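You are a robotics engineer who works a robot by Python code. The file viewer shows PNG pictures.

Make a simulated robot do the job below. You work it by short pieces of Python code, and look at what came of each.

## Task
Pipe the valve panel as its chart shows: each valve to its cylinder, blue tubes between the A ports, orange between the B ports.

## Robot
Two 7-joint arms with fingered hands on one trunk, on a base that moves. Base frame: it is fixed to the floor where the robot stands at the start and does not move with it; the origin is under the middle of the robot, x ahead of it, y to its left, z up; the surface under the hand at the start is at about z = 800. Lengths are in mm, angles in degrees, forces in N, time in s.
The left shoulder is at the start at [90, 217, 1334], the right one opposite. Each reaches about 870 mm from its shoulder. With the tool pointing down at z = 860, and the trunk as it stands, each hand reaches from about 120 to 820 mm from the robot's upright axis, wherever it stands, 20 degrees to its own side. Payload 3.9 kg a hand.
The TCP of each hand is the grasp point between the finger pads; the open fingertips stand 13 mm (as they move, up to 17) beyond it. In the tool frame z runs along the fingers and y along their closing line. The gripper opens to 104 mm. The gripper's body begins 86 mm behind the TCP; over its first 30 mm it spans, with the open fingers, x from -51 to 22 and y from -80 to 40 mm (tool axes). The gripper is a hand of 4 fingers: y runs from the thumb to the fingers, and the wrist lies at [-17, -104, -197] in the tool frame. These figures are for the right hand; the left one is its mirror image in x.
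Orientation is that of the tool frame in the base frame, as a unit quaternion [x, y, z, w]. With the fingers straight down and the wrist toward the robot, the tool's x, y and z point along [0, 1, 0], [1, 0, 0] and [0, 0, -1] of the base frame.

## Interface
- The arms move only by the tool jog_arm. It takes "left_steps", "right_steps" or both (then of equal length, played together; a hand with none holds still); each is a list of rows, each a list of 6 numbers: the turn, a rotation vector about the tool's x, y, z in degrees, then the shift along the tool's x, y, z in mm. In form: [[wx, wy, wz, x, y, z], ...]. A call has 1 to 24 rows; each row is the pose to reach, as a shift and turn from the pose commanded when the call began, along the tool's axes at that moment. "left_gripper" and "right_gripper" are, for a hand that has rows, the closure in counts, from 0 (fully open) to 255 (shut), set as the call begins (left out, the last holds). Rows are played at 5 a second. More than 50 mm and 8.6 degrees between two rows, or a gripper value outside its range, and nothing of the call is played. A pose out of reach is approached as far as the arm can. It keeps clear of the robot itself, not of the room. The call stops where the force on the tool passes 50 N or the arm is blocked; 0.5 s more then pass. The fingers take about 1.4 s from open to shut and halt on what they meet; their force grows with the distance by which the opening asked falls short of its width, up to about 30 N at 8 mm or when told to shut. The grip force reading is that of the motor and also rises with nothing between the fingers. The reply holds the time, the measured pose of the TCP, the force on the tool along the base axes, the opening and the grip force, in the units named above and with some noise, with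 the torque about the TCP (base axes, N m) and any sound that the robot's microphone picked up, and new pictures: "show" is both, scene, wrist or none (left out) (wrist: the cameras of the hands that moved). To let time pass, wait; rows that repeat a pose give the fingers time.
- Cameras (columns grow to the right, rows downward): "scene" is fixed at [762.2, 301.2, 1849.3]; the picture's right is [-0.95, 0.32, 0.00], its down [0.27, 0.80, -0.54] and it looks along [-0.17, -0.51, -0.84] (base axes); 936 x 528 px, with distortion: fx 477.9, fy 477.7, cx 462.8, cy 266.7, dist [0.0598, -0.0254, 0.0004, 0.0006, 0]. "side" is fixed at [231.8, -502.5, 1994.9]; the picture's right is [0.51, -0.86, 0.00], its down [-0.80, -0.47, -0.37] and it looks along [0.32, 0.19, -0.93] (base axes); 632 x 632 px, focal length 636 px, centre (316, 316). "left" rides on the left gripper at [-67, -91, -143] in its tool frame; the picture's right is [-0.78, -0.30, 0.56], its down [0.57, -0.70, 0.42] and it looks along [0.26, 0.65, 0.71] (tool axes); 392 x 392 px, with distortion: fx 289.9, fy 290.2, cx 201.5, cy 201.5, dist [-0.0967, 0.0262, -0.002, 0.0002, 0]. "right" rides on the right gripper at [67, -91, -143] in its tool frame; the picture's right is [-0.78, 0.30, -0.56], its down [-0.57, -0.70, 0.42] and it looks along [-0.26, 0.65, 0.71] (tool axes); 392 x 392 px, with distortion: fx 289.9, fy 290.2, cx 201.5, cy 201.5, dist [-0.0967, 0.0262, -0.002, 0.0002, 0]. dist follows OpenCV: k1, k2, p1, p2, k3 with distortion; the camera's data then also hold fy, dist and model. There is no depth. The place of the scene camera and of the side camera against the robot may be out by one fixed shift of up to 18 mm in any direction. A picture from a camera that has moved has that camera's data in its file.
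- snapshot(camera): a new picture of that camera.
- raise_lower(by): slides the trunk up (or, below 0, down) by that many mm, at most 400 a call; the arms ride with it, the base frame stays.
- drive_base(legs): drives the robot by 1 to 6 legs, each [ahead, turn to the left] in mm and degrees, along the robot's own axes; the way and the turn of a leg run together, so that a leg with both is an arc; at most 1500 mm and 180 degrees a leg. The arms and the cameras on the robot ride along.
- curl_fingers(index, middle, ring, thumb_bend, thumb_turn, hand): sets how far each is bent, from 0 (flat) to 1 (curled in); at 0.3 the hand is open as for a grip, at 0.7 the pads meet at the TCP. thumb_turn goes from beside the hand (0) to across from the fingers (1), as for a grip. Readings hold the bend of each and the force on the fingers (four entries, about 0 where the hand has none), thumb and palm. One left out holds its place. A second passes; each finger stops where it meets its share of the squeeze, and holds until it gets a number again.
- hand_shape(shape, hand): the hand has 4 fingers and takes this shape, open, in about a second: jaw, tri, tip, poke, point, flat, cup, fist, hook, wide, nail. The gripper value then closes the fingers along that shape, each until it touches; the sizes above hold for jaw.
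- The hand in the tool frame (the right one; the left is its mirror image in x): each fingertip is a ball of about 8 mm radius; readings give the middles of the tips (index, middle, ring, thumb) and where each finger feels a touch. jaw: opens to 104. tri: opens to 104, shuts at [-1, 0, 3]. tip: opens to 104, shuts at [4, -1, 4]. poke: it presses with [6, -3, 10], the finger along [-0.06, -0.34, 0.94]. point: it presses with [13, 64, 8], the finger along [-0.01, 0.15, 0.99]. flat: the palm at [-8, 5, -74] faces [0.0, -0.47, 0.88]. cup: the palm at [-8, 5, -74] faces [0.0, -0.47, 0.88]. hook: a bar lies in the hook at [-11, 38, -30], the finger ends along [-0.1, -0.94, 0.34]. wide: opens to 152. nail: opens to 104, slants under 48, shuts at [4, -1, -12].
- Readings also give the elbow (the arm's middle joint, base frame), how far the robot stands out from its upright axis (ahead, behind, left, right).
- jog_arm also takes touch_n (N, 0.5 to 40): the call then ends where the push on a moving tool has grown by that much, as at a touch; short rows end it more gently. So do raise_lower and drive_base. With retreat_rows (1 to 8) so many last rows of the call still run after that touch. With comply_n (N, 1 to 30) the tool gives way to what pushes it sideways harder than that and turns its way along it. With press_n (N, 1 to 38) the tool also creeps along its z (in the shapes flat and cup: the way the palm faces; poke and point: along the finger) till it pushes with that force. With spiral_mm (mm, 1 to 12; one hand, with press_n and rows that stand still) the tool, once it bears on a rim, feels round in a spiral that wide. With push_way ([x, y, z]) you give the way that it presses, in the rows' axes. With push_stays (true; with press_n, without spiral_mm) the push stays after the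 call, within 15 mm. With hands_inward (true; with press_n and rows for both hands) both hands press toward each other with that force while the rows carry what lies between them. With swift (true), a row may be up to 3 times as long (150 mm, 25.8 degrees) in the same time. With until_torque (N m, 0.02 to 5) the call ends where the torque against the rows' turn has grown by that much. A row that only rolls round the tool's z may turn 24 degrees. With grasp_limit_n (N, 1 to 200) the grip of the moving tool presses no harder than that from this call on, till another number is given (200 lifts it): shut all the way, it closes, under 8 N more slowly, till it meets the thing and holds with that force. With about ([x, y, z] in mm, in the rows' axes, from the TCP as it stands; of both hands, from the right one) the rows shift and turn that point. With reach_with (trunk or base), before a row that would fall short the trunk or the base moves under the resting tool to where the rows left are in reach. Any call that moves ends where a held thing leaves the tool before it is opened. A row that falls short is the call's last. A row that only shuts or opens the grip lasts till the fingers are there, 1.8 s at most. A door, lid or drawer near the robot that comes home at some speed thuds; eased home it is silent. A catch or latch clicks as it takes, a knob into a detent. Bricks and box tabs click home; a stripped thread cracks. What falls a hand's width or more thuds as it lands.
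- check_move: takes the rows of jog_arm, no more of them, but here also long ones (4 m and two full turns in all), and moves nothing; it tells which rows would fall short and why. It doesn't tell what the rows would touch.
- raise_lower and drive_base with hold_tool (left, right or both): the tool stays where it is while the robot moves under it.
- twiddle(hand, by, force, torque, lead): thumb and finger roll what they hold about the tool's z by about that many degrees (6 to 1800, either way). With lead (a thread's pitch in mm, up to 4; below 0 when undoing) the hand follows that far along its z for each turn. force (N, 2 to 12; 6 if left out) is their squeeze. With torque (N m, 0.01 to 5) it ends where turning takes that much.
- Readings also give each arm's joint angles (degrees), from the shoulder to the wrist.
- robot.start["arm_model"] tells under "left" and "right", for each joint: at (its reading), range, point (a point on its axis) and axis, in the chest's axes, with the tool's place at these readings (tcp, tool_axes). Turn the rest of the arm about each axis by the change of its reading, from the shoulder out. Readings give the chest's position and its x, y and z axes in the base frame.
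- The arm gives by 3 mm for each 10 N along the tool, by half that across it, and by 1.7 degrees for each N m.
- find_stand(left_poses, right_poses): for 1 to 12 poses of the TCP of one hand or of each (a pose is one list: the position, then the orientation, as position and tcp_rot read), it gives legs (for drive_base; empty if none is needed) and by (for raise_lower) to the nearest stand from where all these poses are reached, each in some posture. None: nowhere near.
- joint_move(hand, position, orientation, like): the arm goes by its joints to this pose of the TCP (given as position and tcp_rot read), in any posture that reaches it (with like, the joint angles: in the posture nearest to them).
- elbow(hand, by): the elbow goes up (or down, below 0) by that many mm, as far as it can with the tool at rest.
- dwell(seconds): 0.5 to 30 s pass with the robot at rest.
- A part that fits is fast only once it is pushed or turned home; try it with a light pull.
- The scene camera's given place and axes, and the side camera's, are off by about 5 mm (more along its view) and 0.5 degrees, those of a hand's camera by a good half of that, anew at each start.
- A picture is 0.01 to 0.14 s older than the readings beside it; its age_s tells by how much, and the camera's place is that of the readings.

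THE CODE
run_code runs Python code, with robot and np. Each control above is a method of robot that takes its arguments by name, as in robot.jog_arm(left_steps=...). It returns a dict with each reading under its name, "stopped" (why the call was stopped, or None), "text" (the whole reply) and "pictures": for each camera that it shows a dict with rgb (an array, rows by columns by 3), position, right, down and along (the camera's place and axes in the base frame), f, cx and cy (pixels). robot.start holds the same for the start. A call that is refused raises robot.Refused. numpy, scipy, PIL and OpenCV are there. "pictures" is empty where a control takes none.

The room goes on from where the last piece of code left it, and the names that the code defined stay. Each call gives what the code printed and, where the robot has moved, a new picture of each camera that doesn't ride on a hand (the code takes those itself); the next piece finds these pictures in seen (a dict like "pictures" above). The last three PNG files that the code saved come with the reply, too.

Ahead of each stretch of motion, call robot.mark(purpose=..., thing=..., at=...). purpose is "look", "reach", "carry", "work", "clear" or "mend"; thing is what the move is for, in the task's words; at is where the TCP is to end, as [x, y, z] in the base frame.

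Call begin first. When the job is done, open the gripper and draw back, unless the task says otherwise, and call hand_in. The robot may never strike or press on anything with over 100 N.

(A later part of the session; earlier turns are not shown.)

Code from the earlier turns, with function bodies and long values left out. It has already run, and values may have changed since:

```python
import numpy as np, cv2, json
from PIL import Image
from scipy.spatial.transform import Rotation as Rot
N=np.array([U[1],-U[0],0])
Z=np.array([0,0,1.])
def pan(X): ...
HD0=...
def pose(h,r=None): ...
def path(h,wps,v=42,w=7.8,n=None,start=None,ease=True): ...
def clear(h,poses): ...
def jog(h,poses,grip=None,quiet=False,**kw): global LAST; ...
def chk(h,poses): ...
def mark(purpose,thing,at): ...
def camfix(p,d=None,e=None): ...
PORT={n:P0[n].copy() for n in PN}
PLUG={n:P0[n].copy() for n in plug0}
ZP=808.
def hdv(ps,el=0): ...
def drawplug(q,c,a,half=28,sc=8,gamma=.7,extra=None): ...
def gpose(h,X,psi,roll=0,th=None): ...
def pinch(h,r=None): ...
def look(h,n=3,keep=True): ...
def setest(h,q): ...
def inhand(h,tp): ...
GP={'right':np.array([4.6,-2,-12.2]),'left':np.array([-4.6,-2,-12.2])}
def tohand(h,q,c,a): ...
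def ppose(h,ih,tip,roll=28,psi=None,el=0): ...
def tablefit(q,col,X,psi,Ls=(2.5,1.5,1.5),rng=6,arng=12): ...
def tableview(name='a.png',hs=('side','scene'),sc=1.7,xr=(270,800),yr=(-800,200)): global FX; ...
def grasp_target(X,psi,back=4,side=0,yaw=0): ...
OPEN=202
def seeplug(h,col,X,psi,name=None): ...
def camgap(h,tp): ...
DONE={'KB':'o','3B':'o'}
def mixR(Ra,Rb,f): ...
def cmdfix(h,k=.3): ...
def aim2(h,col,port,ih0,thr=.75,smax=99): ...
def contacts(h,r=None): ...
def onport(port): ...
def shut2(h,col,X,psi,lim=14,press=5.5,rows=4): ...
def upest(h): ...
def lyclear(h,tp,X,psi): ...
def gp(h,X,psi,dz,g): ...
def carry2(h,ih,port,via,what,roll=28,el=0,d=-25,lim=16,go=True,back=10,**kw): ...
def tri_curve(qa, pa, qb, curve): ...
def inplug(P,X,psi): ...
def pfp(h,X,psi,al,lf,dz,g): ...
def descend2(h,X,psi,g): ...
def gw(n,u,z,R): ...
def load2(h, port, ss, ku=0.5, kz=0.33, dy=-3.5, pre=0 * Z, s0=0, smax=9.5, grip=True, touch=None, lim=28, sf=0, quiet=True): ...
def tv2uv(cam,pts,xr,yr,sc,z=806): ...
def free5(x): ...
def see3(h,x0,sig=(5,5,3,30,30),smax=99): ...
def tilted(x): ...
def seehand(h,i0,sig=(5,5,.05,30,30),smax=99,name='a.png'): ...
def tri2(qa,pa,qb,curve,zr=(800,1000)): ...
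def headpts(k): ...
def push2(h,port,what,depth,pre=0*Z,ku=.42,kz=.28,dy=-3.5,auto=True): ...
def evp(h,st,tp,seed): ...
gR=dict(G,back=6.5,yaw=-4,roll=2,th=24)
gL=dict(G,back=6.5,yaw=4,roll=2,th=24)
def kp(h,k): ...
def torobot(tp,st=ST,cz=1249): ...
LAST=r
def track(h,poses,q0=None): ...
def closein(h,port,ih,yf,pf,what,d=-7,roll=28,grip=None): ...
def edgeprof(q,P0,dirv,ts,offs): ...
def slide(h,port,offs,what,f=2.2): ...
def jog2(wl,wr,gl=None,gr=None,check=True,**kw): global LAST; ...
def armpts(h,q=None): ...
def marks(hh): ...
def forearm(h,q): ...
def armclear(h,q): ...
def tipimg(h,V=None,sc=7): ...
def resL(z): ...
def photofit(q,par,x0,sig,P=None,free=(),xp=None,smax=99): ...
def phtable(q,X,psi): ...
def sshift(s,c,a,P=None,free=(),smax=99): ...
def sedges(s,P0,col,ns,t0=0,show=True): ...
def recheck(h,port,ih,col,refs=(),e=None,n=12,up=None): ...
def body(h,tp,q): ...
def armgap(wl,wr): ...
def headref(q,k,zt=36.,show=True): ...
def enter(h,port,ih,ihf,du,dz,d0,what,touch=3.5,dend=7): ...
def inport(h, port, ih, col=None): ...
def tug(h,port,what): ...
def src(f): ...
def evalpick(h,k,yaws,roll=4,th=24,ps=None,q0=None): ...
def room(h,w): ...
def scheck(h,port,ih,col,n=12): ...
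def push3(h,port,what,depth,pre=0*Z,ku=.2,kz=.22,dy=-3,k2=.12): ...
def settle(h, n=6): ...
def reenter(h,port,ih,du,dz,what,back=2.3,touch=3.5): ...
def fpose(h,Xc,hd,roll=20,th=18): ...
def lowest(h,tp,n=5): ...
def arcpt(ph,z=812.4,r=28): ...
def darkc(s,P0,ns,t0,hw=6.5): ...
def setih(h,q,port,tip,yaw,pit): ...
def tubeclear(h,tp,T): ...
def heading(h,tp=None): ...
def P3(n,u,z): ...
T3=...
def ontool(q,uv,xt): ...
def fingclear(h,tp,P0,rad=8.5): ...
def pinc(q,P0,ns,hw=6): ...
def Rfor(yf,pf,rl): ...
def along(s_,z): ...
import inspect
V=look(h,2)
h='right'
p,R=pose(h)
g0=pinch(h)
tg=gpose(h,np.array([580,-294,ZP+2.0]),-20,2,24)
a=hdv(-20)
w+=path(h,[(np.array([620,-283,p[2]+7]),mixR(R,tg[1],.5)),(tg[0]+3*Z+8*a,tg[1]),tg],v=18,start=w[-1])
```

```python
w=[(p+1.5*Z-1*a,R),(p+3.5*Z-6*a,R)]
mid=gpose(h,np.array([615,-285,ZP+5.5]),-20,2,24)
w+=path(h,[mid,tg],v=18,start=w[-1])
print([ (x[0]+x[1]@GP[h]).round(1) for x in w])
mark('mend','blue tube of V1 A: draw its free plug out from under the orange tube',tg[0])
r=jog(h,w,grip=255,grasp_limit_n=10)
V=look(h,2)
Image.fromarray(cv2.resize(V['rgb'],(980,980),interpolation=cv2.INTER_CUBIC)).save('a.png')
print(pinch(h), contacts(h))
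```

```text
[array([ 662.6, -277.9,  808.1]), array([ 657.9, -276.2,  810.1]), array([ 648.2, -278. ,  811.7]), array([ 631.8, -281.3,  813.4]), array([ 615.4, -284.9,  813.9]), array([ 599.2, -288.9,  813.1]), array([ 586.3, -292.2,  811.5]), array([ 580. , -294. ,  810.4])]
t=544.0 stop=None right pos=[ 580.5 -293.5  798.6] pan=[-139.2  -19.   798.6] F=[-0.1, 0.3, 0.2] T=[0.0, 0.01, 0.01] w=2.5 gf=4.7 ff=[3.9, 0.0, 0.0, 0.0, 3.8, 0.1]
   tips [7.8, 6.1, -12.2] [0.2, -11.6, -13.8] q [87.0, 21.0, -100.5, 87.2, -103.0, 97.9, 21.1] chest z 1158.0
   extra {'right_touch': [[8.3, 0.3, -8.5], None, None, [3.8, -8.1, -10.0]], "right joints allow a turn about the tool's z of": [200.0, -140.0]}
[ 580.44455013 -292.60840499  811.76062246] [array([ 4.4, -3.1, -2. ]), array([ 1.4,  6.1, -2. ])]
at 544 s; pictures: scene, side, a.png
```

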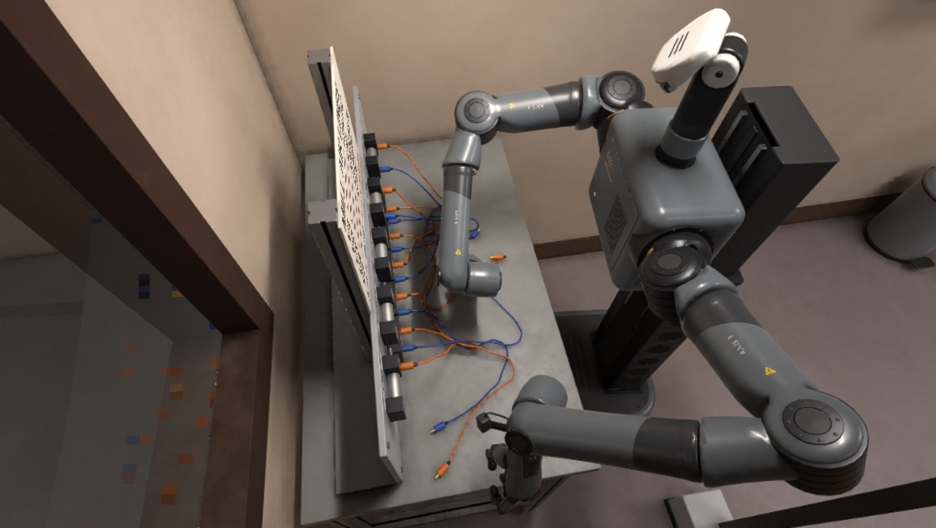

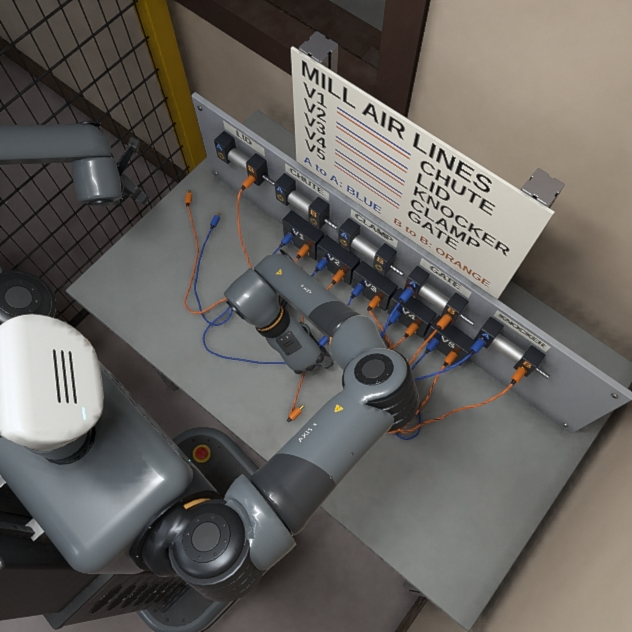

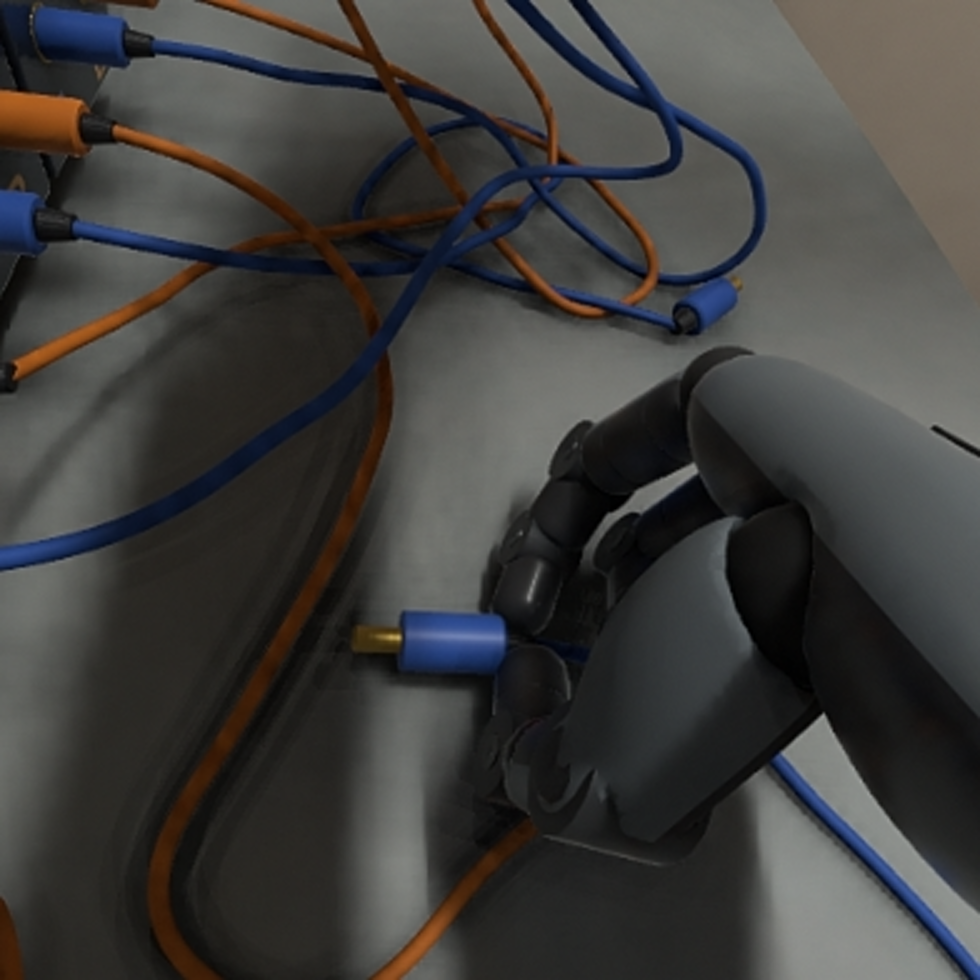

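```python
q=camfix(V); q['tp']=V['tcp']; setest(h,q)
X0=pinch(h)+19*hdv(-8); X0[2]=ZP
X,psi=tablefit(q,'blue' if 'blue' in str(DONE.values()) else 'B',X0,-8,rng=7,arng=20); print(X,psi, DONE)
print(tohand(h,q,X,hdv(psi)))
Image.fromarray(drawplug(q,X,hdv(psi),half=55,sc=6,gamma=.55)).save('a.png')
```

```text
plug [ 597.71 -294.7   -11.24] pan [-122.  -18.] [31]
[ 597.70819563 -294.69577735  808.3982322 ] -11.235040167449 {'KB': 'o', '3B': 'o', '4A': 'b', '4B': 'o', '5A': 'b', '5B': 'o', 'GB': 'o', 'GA': 'b', '3A': 'b', 'KA': 'b', '2B': 'o', '2A': 'b', '1B': 'o', 'LB': 'o', '1A': 'b'}
[17.06943574  3.87959926 -2.32678157  8.90969411  0.67582982]
at 544 s; pictures: a.png
```

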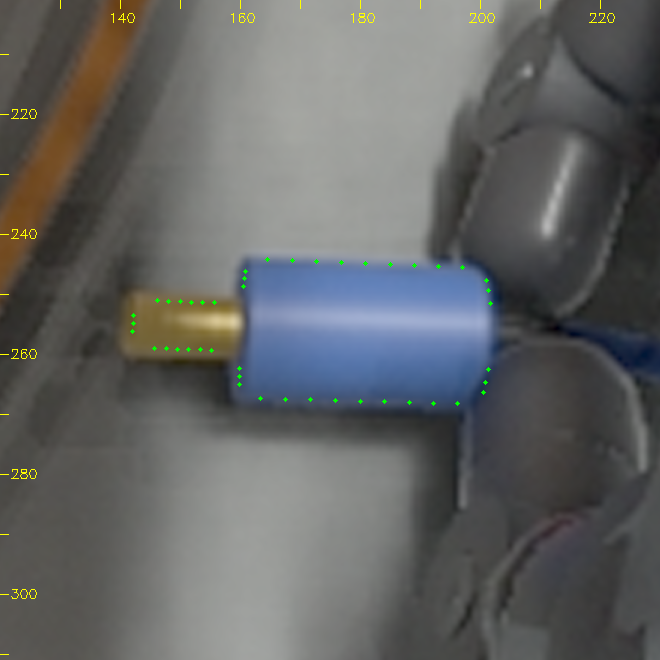

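```python
g=dict(gR,back=6,roll=3)
p,R=pose(h); tg=gp(h,X,psi,3.0,g)
w=[(p-1*Z,R),(p-1.2*Z,R),(p+.3*(tg[0]-p),mixR(R,tg[1],.3)),(p+.75*(tg[0]-p),mixR(R,tg[1],.75)),tg]
mark('mend','blue tube of V1 A: grip its free plug by the body',tg[0])
r=jog(h,w,grip=OPEN)
q,X,psi=seeplug(h,'b',X,psi)
X,psi=phtable(q,X,psi)
print('pinch off',(pinch(h)-grasp_target(X,psi,g['back'])[0]).round(1),heading(h))
Image.fromarray(np.hstack([drawplug(q,X,hdv(psi),half=45,sc=6,gamma=.55),cv2.resize(q['rgb'],(540,540))])).save('a.png')
```

```text
t=546.0 stop=None right pos=[ 591.2 -295.4  798.5] pan=[-128.3  -19.3  798.5] F=[-0.1, 0.0, -0.3] T=[0.01, -0.01, 0.01] w=21.9 gf=0.1 ff=[0.1, 0.0, 0.0, 0.0, 0.1, 0.0]
   tips [9.3, 18.2, -12.1] [0.1, -20.2, -13.0] q [87.9, 21.7, -101.1, 87.7, -105.0, 96.1, 17.2] chest z 1158.0
   extra {"right joints allow a turn about the tool's z of": [210.0, -130.0]}
  no rings
  plug [ 599.21 -299.2   -11.24] pan [-120.  -22.] [0]
  photo [ 601.31 -291.6   -40.88] 3.4
pinch off [-5.  -6.9  3.2] -15.4
at 546 s; pictures: scene, side, a.png
```

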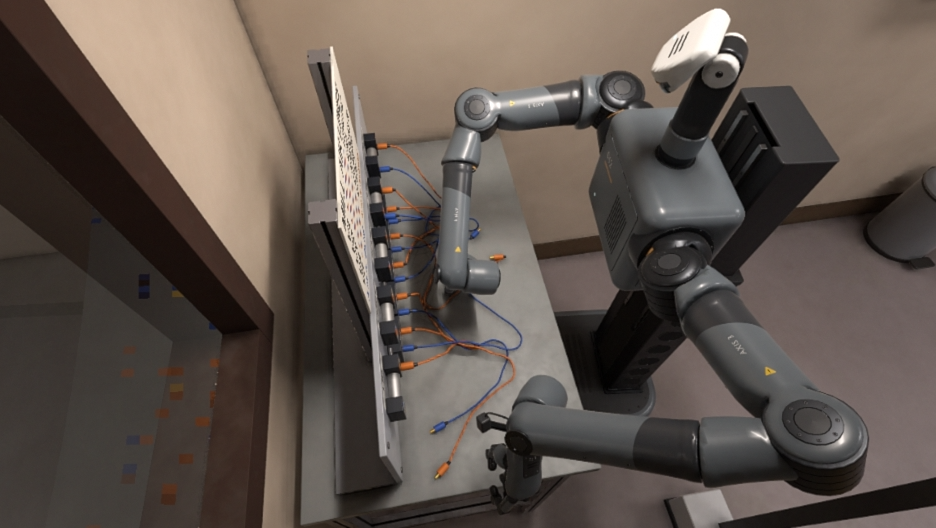

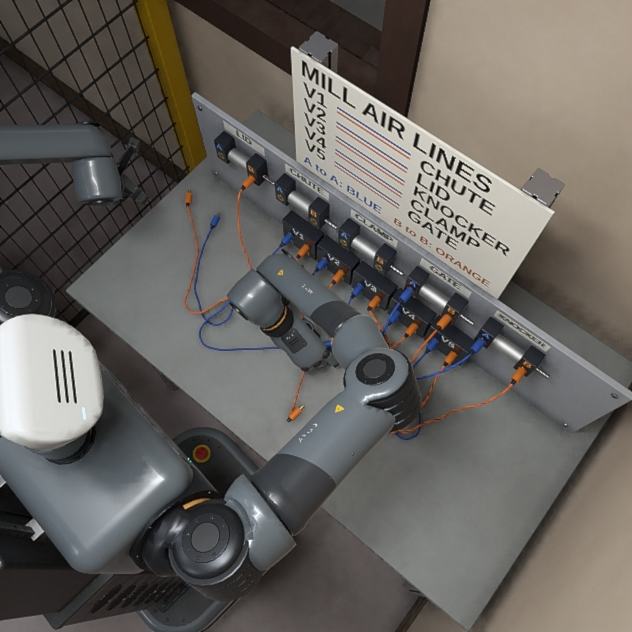

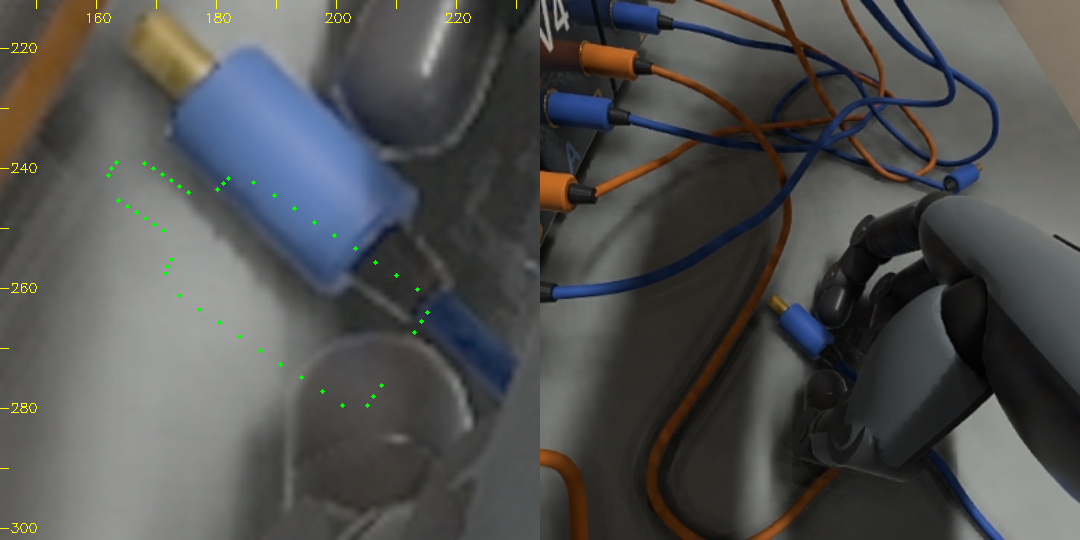

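```python
X,psi=tablefit(q,'b',np.array([597,-303,ZP]),-58,rng=6,arng=18)
X,psi=phtable(q,X,psi)
Image.fromarray(drawplug(q,X,hdv(psi),half=45,sc=6,gamma=.55)).save('a.png')
PLUG['B3a']=X.copy(); HD0['B3a']=psi
evalpick(h,'B3a',[-4,5,12,20],roll=3)
print(pinch(h), lyclear(h,pose(h),X,psi))
```

```text
plug [ 599.95 -305.34  -52.87] pan [-118.  -28.] [29]
  photo [ 600.31 -304.8   -55.  ] 3.6
right B3a hand heading -59 margin 12.0 err 0.0 elbow [-230. -183. 1118.] arm (-3, 'heads') hand 32.0 cam (np.float64(-28.5), np.float64(959.0)) [ 81.  16. -95.  65. -89. 103.  39.]
right B3a hand heading -50 margin 13.0 err 0.0 elbow [-229. -185. 1126.] arm (13, 'heads') hand 38.5 cam (np.float64(-35.6), np.float64(959.0)) [ 82.  17. -96.  69. -92. 102.  34.]
right B3a hand heading -43 margin 14.0 err 0.0 elbow [-228. -187. 1132.] arm (27, 'heads') hand 44.7 cam (np.float64(-42.5), np.float64(959.0)) [ 83.  18. -97.  73. -95. 101.  30.]
right B3a hand heading -35 margin 15.0 err 0.0 elbow [-227. -191. 1139.] arm (42, 'heads') hand 53.1 cam (np.float64(-51.9), np.float64(959.0)) [ 84.  19. -98.  77. -98. 100.  26.]
[ 591.72585158 -294.59321149  811.59212975] (1.0, 0)
at 546 s; pictures: a.png
```

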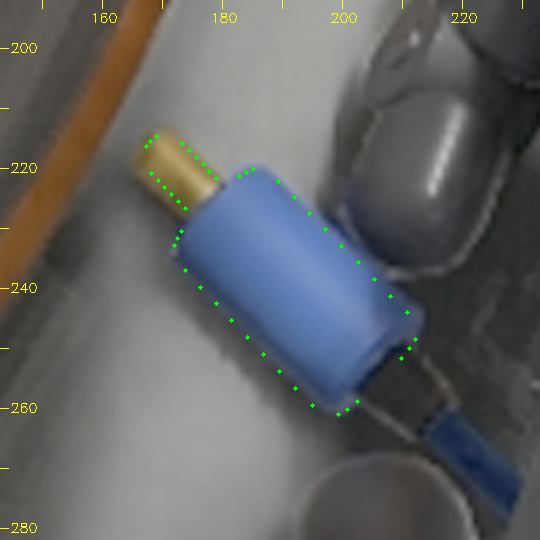

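```python
g=dict(gR,back=5.5,roll=3,yaw=9)
tg=gp(h,X,psi,2.5,g)
w=path(h,[tg],w=7.5)
print(len(w),[lyclear(h,x,X,psi) for x in w]); c=chk(h,w); room(h,w)
mark('mend','blue tube of V1 A: grip its free plug by the body',tg[0])
r=jog(h,w,grip=OPEN)
V=look(h,2); q=camfix(V); q['tp']=V['tcp']; setest(h,q)
X,psi=tablefit(q,'b',X,psi,rng=7,arng=24)
X,psi=phtable(q,X,psi)
print('pinch off',(pinch(h)-grasp_target(X,psi,g['back'])[0]).round(1),heading(h))
Image.fromarray(np.hstack([drawplug(q,X,hdv(psi),half=45,sc=6,gamma=.55),cv2.resize(q['rgb'],(540,540))])).save('a.png')
```

```text
6 [(1.6, 0), (2.5, 0), (3.2, 0), (3.6, 4), (3.3, 4), (3.3, 4)]
check: every row is in reach
right fingertips at the last pose, as now bent (base frame): [[582.0, -315.0, 810.0], [581.0, -278.0, 835.0], [574.0, -258.0, 836.0], [610.0, -287.0, 811.0]] ('table', (np.float64(0.7), 5, 0), 'panel', (np.float64(41.2), 5, 19))
  arm [78, 64, 50, 36, 26, 20] hand [77, 67, 58, 50, 44, 41] margin 13.0 err 0.0
t=547.5 stop=None right pos=[ 598.1 -301.   797.3] pan=[-120.7  -23.8  797.3] F=[0.3, 1.1, -0.4] T=[0.0, -0.03, -0.02] w=21.9 gf=0.0 ff=[0.1, 0.2, 0.0, 0.0, 0.0, 0.0]
   tips [9.3, 18.2, -12.1] [0.1, -20.2, -13.0] q [82.7, 17.9, -96.2, 70.9, -94.3, 102.1, 31.3] chest z 1158.0
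   extra {"right joints allow a turn about the tool's z of": [150.0, -180.0]}
  plug [ 600.69 -305.68  -51.11] pan [-117.  -28.] [34]
  photo [ 600.57 -306.16  -51.08] 6.8
pinch off [1.  1.6 1.5] -45.9
at 548 s; pictures: scene, side, a.png
```

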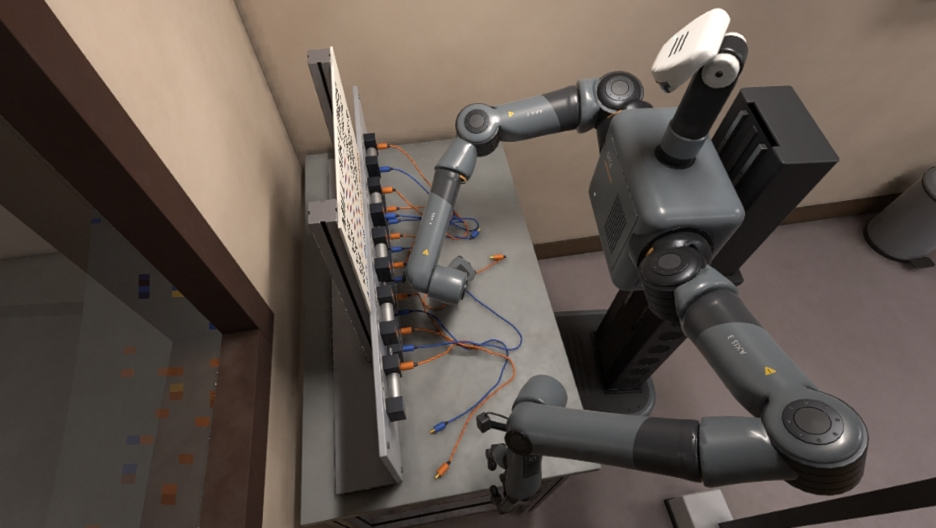

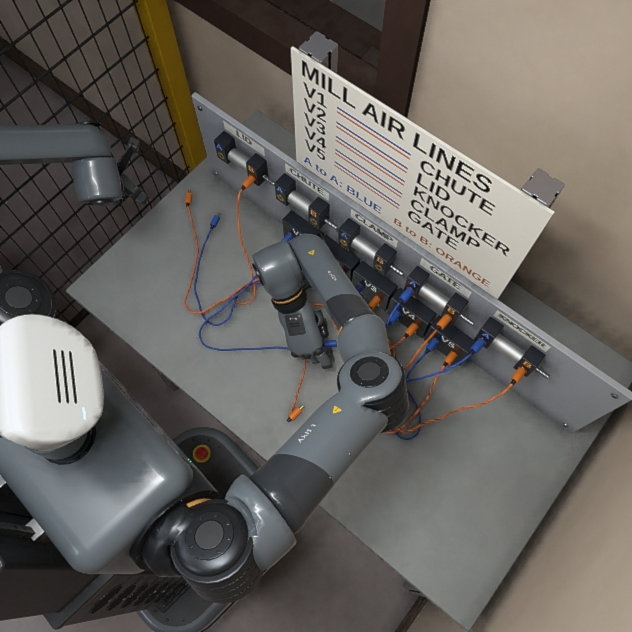

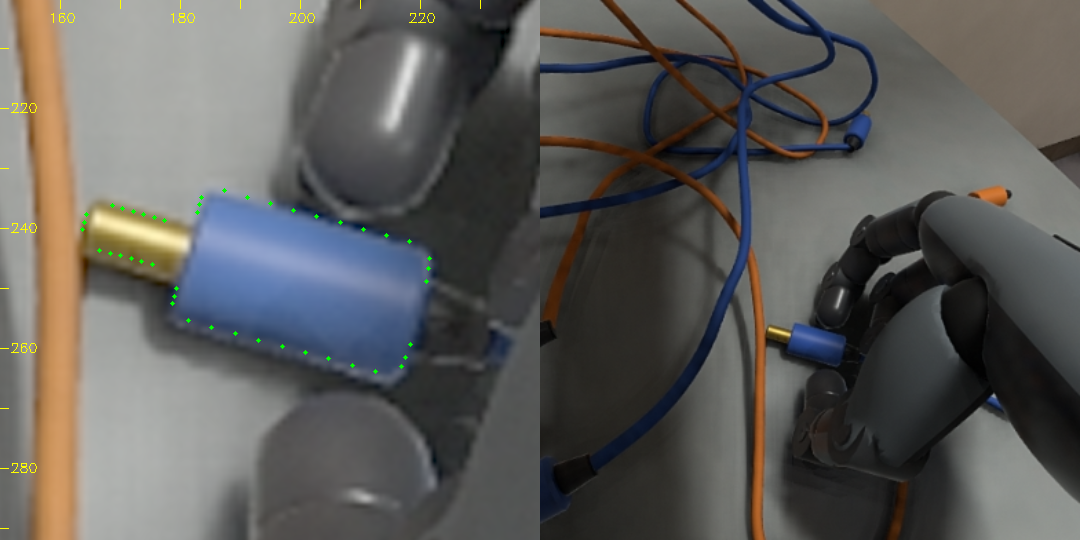

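```python
g=dict(gR,back=6.5,roll=3,yaw=-46-psi)
mark('reach','blue tube of V1 A: free plug',gp(h,X,psi,0,g)[0])
r=jog(h,[gp(h,X,psi,dz,g) for dz in (.8,-.8,-2.4,-4,-5.2)],touch_n=3)
print('pinch height',round(pinch(h)[2]-ZP,1),(pinch(h)-grasp_target(X,psi,g['back'])[0]).round(1))
if pinch(h)[2]-ZP<3:
    q,ih,im=shut2(h,'b',X,psi,lim=16)
    Image.fromarray(np.hstack([im,cv2.resize(q['rgb'],(540,540))])).save('a.png')
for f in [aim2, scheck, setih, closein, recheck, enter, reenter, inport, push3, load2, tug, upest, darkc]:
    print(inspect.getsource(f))
```

```text
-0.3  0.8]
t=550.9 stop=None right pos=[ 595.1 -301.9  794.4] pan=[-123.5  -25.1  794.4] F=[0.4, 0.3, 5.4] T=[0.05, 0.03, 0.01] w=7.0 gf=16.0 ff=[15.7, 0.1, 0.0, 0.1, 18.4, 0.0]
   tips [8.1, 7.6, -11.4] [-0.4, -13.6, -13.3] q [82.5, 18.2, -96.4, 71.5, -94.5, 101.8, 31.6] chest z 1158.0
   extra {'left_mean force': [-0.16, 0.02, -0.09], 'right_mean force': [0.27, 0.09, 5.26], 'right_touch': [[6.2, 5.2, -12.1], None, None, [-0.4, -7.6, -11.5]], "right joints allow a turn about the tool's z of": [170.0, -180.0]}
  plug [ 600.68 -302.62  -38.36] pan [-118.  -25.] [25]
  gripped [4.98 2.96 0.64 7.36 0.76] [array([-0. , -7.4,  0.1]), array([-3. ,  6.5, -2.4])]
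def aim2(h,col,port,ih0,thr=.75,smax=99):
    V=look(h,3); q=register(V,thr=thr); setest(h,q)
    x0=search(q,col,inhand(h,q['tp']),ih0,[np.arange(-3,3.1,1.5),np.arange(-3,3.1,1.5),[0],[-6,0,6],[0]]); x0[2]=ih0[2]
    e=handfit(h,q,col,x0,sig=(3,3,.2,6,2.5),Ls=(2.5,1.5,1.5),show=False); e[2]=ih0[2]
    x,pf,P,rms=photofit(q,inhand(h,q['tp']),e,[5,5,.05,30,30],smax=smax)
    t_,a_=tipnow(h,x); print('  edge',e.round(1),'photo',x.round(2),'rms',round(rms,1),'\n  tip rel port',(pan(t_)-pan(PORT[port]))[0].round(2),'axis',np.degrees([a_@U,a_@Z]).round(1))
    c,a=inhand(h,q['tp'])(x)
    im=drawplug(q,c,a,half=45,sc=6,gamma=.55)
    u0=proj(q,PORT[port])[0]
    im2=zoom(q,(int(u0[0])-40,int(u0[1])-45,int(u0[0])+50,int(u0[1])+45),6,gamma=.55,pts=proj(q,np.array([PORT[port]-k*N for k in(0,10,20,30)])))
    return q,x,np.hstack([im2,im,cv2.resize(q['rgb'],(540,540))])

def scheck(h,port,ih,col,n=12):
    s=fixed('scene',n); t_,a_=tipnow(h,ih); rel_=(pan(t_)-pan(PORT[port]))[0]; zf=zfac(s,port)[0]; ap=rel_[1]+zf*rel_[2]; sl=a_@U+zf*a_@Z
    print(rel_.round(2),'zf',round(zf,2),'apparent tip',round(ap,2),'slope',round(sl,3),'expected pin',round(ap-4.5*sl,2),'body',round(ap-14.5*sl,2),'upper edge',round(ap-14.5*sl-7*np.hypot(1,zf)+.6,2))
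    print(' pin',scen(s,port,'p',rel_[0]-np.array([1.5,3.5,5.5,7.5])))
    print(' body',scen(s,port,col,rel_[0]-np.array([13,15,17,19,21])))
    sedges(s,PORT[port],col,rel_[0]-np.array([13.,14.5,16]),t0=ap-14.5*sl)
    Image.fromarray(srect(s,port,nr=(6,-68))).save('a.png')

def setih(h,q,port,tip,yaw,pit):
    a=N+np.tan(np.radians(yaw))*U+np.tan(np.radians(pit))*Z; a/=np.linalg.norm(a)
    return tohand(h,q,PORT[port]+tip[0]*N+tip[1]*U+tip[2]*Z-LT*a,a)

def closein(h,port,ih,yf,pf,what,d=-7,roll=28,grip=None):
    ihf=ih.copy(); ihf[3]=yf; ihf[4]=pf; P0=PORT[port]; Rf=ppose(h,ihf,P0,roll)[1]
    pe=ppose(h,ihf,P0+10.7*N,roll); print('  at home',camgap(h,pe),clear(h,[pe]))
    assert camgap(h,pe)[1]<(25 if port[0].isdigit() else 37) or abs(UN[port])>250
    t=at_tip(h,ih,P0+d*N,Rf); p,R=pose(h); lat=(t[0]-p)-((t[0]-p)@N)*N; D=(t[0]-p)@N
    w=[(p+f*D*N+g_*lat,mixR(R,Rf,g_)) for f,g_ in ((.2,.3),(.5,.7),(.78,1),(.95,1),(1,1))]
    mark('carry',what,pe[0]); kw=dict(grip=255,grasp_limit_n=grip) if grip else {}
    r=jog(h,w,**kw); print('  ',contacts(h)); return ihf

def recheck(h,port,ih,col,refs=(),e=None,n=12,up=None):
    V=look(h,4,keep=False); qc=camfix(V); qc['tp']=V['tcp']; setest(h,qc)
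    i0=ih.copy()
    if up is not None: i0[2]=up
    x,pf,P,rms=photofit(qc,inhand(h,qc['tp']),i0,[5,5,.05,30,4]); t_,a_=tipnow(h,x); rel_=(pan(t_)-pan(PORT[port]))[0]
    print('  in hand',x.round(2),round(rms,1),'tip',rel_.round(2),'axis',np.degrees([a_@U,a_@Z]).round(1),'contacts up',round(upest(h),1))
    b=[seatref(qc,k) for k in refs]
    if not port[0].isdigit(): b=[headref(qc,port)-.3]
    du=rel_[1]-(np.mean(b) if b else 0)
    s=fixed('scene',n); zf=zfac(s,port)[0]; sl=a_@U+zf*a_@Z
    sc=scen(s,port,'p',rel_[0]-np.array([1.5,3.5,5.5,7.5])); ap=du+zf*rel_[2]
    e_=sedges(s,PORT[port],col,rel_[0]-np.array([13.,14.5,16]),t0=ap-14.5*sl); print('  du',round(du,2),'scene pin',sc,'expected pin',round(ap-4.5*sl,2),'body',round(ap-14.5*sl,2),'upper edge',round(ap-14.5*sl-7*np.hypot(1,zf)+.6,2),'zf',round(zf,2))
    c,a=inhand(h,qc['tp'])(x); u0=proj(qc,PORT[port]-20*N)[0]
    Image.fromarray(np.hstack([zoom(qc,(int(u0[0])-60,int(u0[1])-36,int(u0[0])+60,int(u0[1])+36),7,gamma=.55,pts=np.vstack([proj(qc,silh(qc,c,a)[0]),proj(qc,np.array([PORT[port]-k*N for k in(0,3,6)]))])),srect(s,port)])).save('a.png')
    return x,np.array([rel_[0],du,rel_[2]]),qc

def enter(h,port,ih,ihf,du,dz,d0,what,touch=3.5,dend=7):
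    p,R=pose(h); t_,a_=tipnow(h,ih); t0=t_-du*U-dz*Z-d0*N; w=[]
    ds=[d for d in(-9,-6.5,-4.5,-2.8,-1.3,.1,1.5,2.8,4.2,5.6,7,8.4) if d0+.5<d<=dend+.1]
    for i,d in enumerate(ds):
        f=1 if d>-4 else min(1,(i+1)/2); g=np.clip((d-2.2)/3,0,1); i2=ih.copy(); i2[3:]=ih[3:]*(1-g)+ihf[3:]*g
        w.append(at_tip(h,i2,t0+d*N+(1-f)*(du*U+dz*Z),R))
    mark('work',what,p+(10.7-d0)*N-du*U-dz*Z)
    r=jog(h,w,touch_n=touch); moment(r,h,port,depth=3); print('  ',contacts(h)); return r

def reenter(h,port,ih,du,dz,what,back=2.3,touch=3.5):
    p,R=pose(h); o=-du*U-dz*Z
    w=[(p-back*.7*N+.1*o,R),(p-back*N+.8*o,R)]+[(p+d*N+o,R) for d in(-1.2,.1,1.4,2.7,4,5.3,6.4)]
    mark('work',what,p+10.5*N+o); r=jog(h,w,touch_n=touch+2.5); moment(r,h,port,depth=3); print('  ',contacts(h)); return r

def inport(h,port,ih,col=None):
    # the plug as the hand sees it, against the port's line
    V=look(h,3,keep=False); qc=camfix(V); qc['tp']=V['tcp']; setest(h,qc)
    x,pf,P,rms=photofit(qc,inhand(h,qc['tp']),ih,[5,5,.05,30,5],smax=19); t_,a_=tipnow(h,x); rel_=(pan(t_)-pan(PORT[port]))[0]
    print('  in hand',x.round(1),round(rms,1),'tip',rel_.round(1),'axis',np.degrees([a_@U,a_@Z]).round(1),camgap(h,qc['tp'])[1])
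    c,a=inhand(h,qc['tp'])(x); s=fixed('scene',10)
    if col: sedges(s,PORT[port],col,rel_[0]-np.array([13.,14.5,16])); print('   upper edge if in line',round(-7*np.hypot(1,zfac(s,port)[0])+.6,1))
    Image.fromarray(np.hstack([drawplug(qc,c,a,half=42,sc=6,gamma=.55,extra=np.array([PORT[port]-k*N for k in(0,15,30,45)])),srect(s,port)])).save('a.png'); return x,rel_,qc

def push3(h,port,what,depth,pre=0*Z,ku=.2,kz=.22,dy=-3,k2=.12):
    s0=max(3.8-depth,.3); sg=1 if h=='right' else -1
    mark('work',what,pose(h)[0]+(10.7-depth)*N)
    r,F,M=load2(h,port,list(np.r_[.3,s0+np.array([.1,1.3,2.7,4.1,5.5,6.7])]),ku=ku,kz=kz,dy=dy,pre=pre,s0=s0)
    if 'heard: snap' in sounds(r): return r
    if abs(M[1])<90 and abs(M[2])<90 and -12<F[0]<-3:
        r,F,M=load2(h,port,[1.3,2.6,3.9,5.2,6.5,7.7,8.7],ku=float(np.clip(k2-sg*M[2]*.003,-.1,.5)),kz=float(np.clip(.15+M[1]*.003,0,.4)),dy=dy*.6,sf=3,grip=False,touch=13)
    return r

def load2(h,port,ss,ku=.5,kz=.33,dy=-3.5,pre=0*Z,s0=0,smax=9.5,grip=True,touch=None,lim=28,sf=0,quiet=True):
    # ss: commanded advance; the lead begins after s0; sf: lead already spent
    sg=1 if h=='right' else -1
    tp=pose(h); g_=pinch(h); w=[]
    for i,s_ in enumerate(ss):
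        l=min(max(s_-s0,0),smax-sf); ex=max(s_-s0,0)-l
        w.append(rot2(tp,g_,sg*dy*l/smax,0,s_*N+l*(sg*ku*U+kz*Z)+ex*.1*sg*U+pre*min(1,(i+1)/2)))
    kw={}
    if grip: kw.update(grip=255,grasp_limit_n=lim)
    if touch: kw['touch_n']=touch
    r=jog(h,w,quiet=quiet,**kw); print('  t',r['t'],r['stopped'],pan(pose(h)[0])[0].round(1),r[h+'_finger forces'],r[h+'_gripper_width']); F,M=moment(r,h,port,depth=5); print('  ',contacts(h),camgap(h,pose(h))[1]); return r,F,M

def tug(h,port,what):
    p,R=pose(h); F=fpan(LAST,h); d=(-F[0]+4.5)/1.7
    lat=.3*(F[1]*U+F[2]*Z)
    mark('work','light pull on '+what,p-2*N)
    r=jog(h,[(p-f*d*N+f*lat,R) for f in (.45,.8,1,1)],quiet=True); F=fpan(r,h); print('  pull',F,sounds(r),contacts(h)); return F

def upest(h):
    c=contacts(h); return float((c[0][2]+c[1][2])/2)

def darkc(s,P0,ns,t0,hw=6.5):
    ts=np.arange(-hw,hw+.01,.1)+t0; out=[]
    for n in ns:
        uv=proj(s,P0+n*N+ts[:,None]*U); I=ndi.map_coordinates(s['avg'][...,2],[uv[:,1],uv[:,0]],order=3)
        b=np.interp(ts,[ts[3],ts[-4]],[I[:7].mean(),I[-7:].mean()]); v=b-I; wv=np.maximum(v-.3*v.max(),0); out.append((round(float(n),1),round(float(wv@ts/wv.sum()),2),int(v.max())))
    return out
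at 551 s; pictures: scene, side, a.png
```

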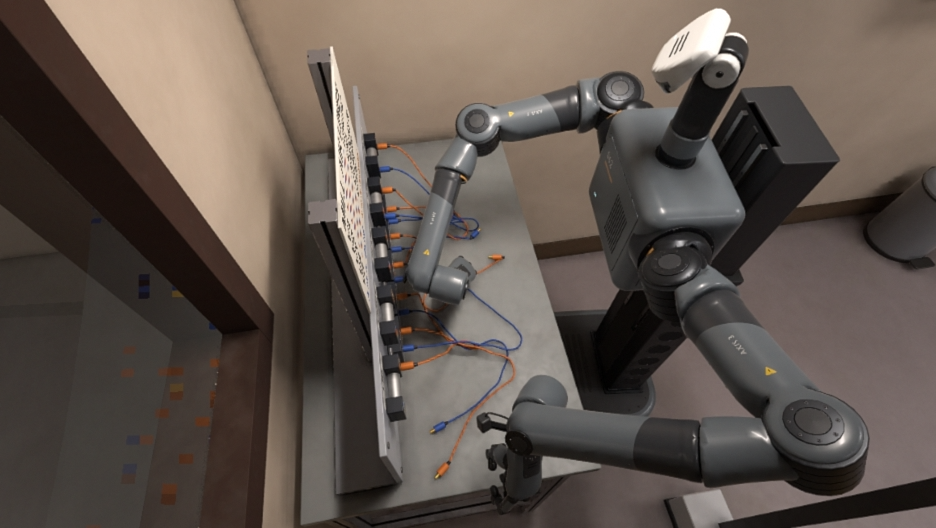

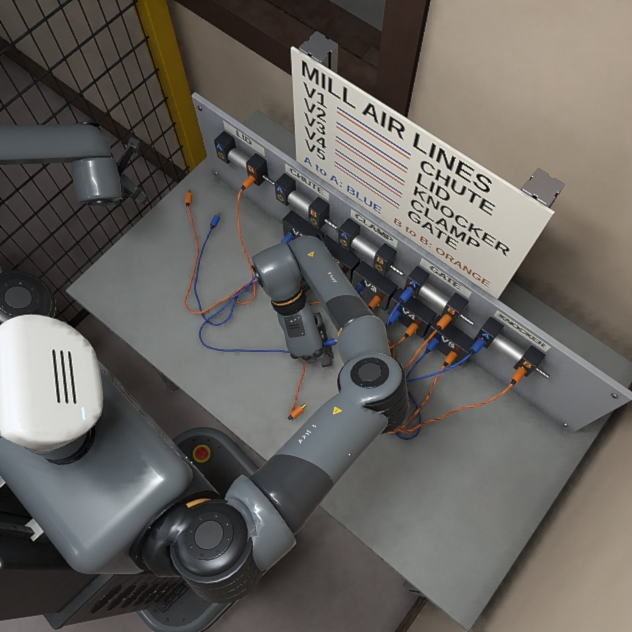

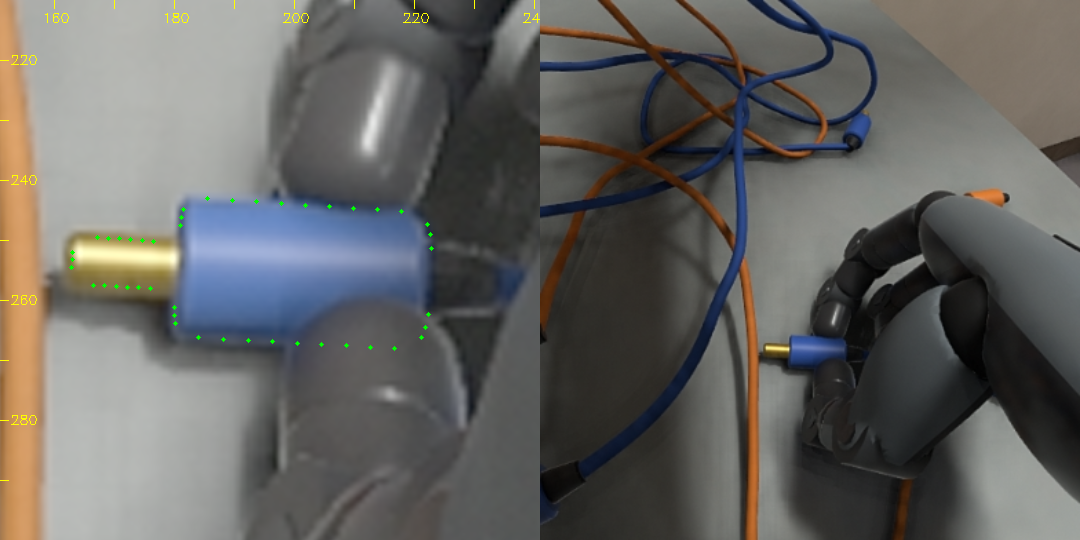

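```python
x,pf,P,rms=photofit(q,inhand(h,q['tp']),ih,[5,5,.05,30,4]); print(x.round(2),rms); ih=x.copy()
print(T3.round())
for k in ('CA','CB','LA','LB','MA','MB'): print(k,PORT[k].round(1),pan(PORT[k]).round(1))
print(pan(pinch(h)))
```

```text
[ 5.51  2.47  0.66  6.92 -2.75] 6.0794815338825225
[[ 730.  -35.  974.]
 [ 718.  -37.  971.]
 [ 702.  -44.  959.]
 [ 683.  -57.  942.]
 [ 658.  -77.  916.]
 [ 639.  -98.  887.]
 [ 620. -113.  869.]]
CA [ 749.9 -108.1  975.2] [[ -0.  190.  975.2]]
CB [ 737.7 -187.2  975.2] [[ -0.  110.  975.2]]
LA [772.8  40.1 975.2] [[  0.  340.  975.2]]
LB [760.6 -38.9 975.2] [[  0.  260.  975.2]]
MA [ 727.1 -256.4  975.2] [[  0.   40.  975.2]]
MB [ 714.9 -335.4  975.2] [[ -0.  -40.  975.2]]
[[-123.62039771  -24.30361825  807.68932985]]
at 551 s; pictures: none, as the robot has not moved
```

```python
ih[4]=-1.0
via=[(P3(-150,-10,880),.3),(P3(-150,80,945),.7),(P3(-105,165,965),1)]
w=carry2(h,ih,'CA',via,'blue tube V1 A to CHUTE A',d=-35,back=0,v=32,w=7,go=False)
room(h,w); armgap([pose('left')],w)
pe=ppose(h,ih,PORT['CA']+10.7*N,28); print(camgap(h,pe),clear(h,[pe]),fingclear(h,pe,PORT['LB']),tubeclear(h,pe,T3))
armgap([pose('left')],w+[pe])
print([tubeclear(h,x,T3)[0] for x in w])
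print([pan(x[0]+x[1]@GP[h])[0].round() for x in w])
```

```text
14
check: every row is in reach
right fingertips at the last pose, as now bent (base frame): [[686.0, -109.0, 967.0], [655.0, -101.0, 1005.0], [639.0, -90.0, 1008.0], [688.0, -88.0, 977.0]] ('table', (np.float64(1.4), 0, 0), 'panel', (np.float64(43.4), 0, 19))
  arm [23, 23, 35, 62, 93, 119, 131, 137, 139, 132, 120, 102, 82, 72] hand [43, 43, 54, 79, 103, 123, 128, 130, 128, 117, 102, 81, 60, 49] margin 12.0 err 0.0
arm gap [227, 224, 220, 213, 209, 199, 186, 173, 160, 147, 137, 127, 122, 121]
  left room (144, 'fence') margin 16.0 err 0.0 | right room (23, 'heads') margin 12.0 err 0.0
('cam n max', np.float64(21.8), 'z', np.float64(1144.0), np.float64(1174.0), 'u', np.float64(187.0)) ('table', (np.float64(154.7), 0, 1), 'panel', (np.float64(3.4), 0, 5)) (66.5, 71.5) [(5, 40.3), (11, 44.6), (4, 47.2)]
arm gap [227, 224, 220, 213, 209, 199, 186, 173, 160, 147, 137, 127, 122, 121, 144]
  left room (144, 'fence') margin 16.0 err 0.0 | right room (23, 'heads') margin 12.0 err 0.0
[(17, 73.9), (17, 79.9), (17, 100.0), (16, 131.0), (5, 135.4), (5, 128.3), (5, 121.2), (4, 114.9), (4, 105.0), (4, 90.1), (4, 73.7), (4, 55.7), (4, 42.0), (4, 36.5)]
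[array([-124.,  -24.,  812.]), array([-124.,  -24.,  821.]), array([-132.,  -25.,  838.]), array([-144.,  -20.,  867.]), array([-151.,  -10.,  896.]), array([-152.,   11.,  920.]), array([-153.,   36.,  938.]), array([-152.,   64.,  952.]), array([-147.,   93.,  963.]), array([-135.,  121.,  971.]), array([-118.,  146.,  976.]), array([-96., 169., 977.]), array([-74., 183., 975.]), array([-63., 189., 974.])]
at 551 s; pictures: scene, side
```

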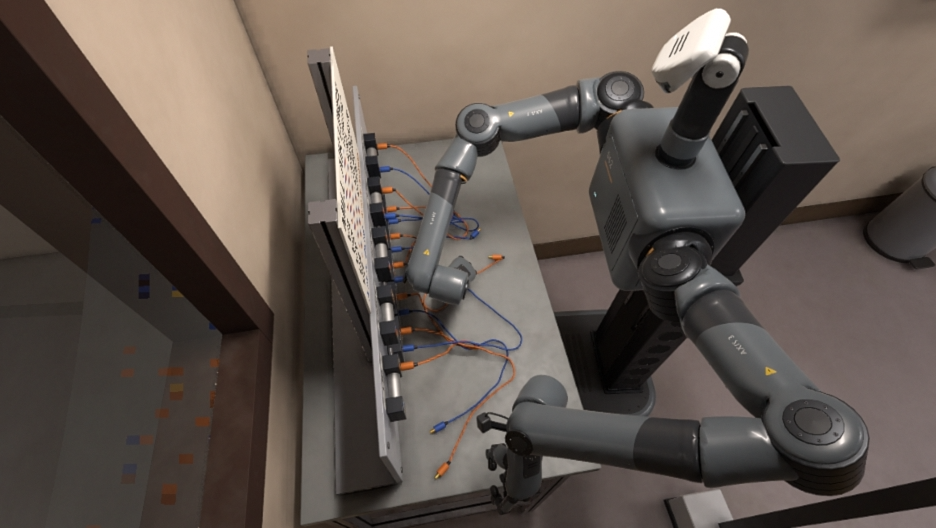

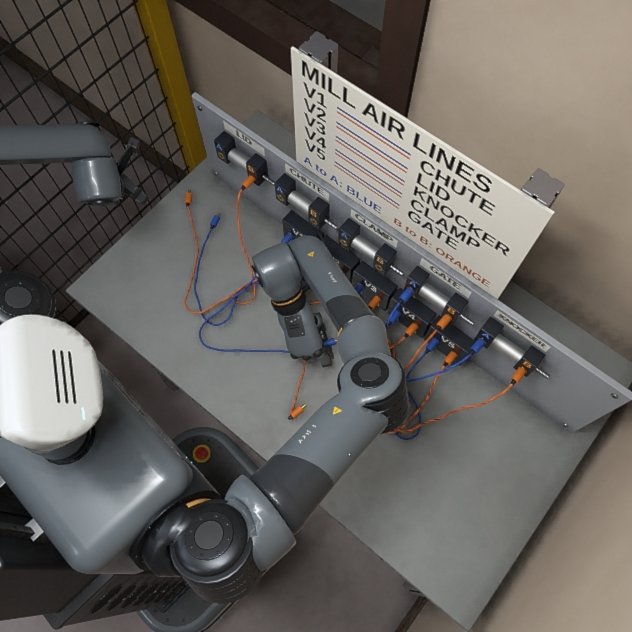

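```python
what='blue tube V1 A to CHUTE A'; port='CA'; col='b'
r=carry2(h,ih,port,via,what,d=-35,back=0,v=32,w=7)
print(contacts(h),upest(h))
ih[2]=.75*upest(h)-.5
q,ih2,im=aim2(h,col,port,ih,thr=.7)
Image.fromarray(im).save('b.png')
scheck(h,port,ih2,col)
```

```text
14
check: every row is in reach
right fingertips at the last pose, as now bent (base frame): [[686.0, -109.0, 967.0], [655.0, -101.0, 1005.0], [639.0, -90.0, 1008.0], [688.0, -88.0, 977.0]] ('table', (np.float64(1.4), 0, 0), 'panel', (np.float64(43.4), 0, 19))
t=554.4 stop=None right pos=[688.8 -94.8 960.2] pan=[-62.4 193.8 960.2] F=[-0.3, -0.9, 0.0] T=[0.04, -0.04, 0.02] w=6.6 gf=7.0 ff=[7.4, 0.1, 0.0, 0.0, 7.2, 0.0]
   tips [8.1, 7.6, -11.4] [-1.5, -13.9, -14.2] q [101.0, 7.0, -81.6, 60.9, -91.0, 92.0, 7.5] chest z 1159.5
   extra {'right_touch': [[6.4, 4.0, -11.8], None, None, [1.3, -7.3, -13.1]], "right joints allow a turn about the tool's z of": [160.0, -140.0]}
[array([ 0.5, -6.3,  0. ]), array([-2.2,  5.9, -0.2])] -0.1
  reg ['CA', 'CB', 'MA'] shift [ 0.35  0.04 -0.44  0.   -0.    0.01] res [0.  1.7 0. ]
  edge [ 5.4  3.5 -0.6  5.9 -0.9] photo [ 5.82  3.5  -0.57  5.54  0.56] rms 2.7 
  tip rel port [-33.83   1.14  -2.01] axis [-2.4  0.7]
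[-33.83   1.14  -2.01] zf -0.47 apparent tip 2.09 slope -0.047 expected pin 2.3 body 2.77 upper edge -4.38
 pin [(1.1, 58), (0.9, 76), (0.9, 80), (0.7, 66)]
 body [(3.4, 30), (3.0, 44), (2.8, 45), (2.5, 41), (1.9, 31)]
   edges [-3.18 10.87] centre 3.85 width 14.0 levels [108.  32. 131.]
at 555 s; pictures: scene, side, b.png, a.png
```

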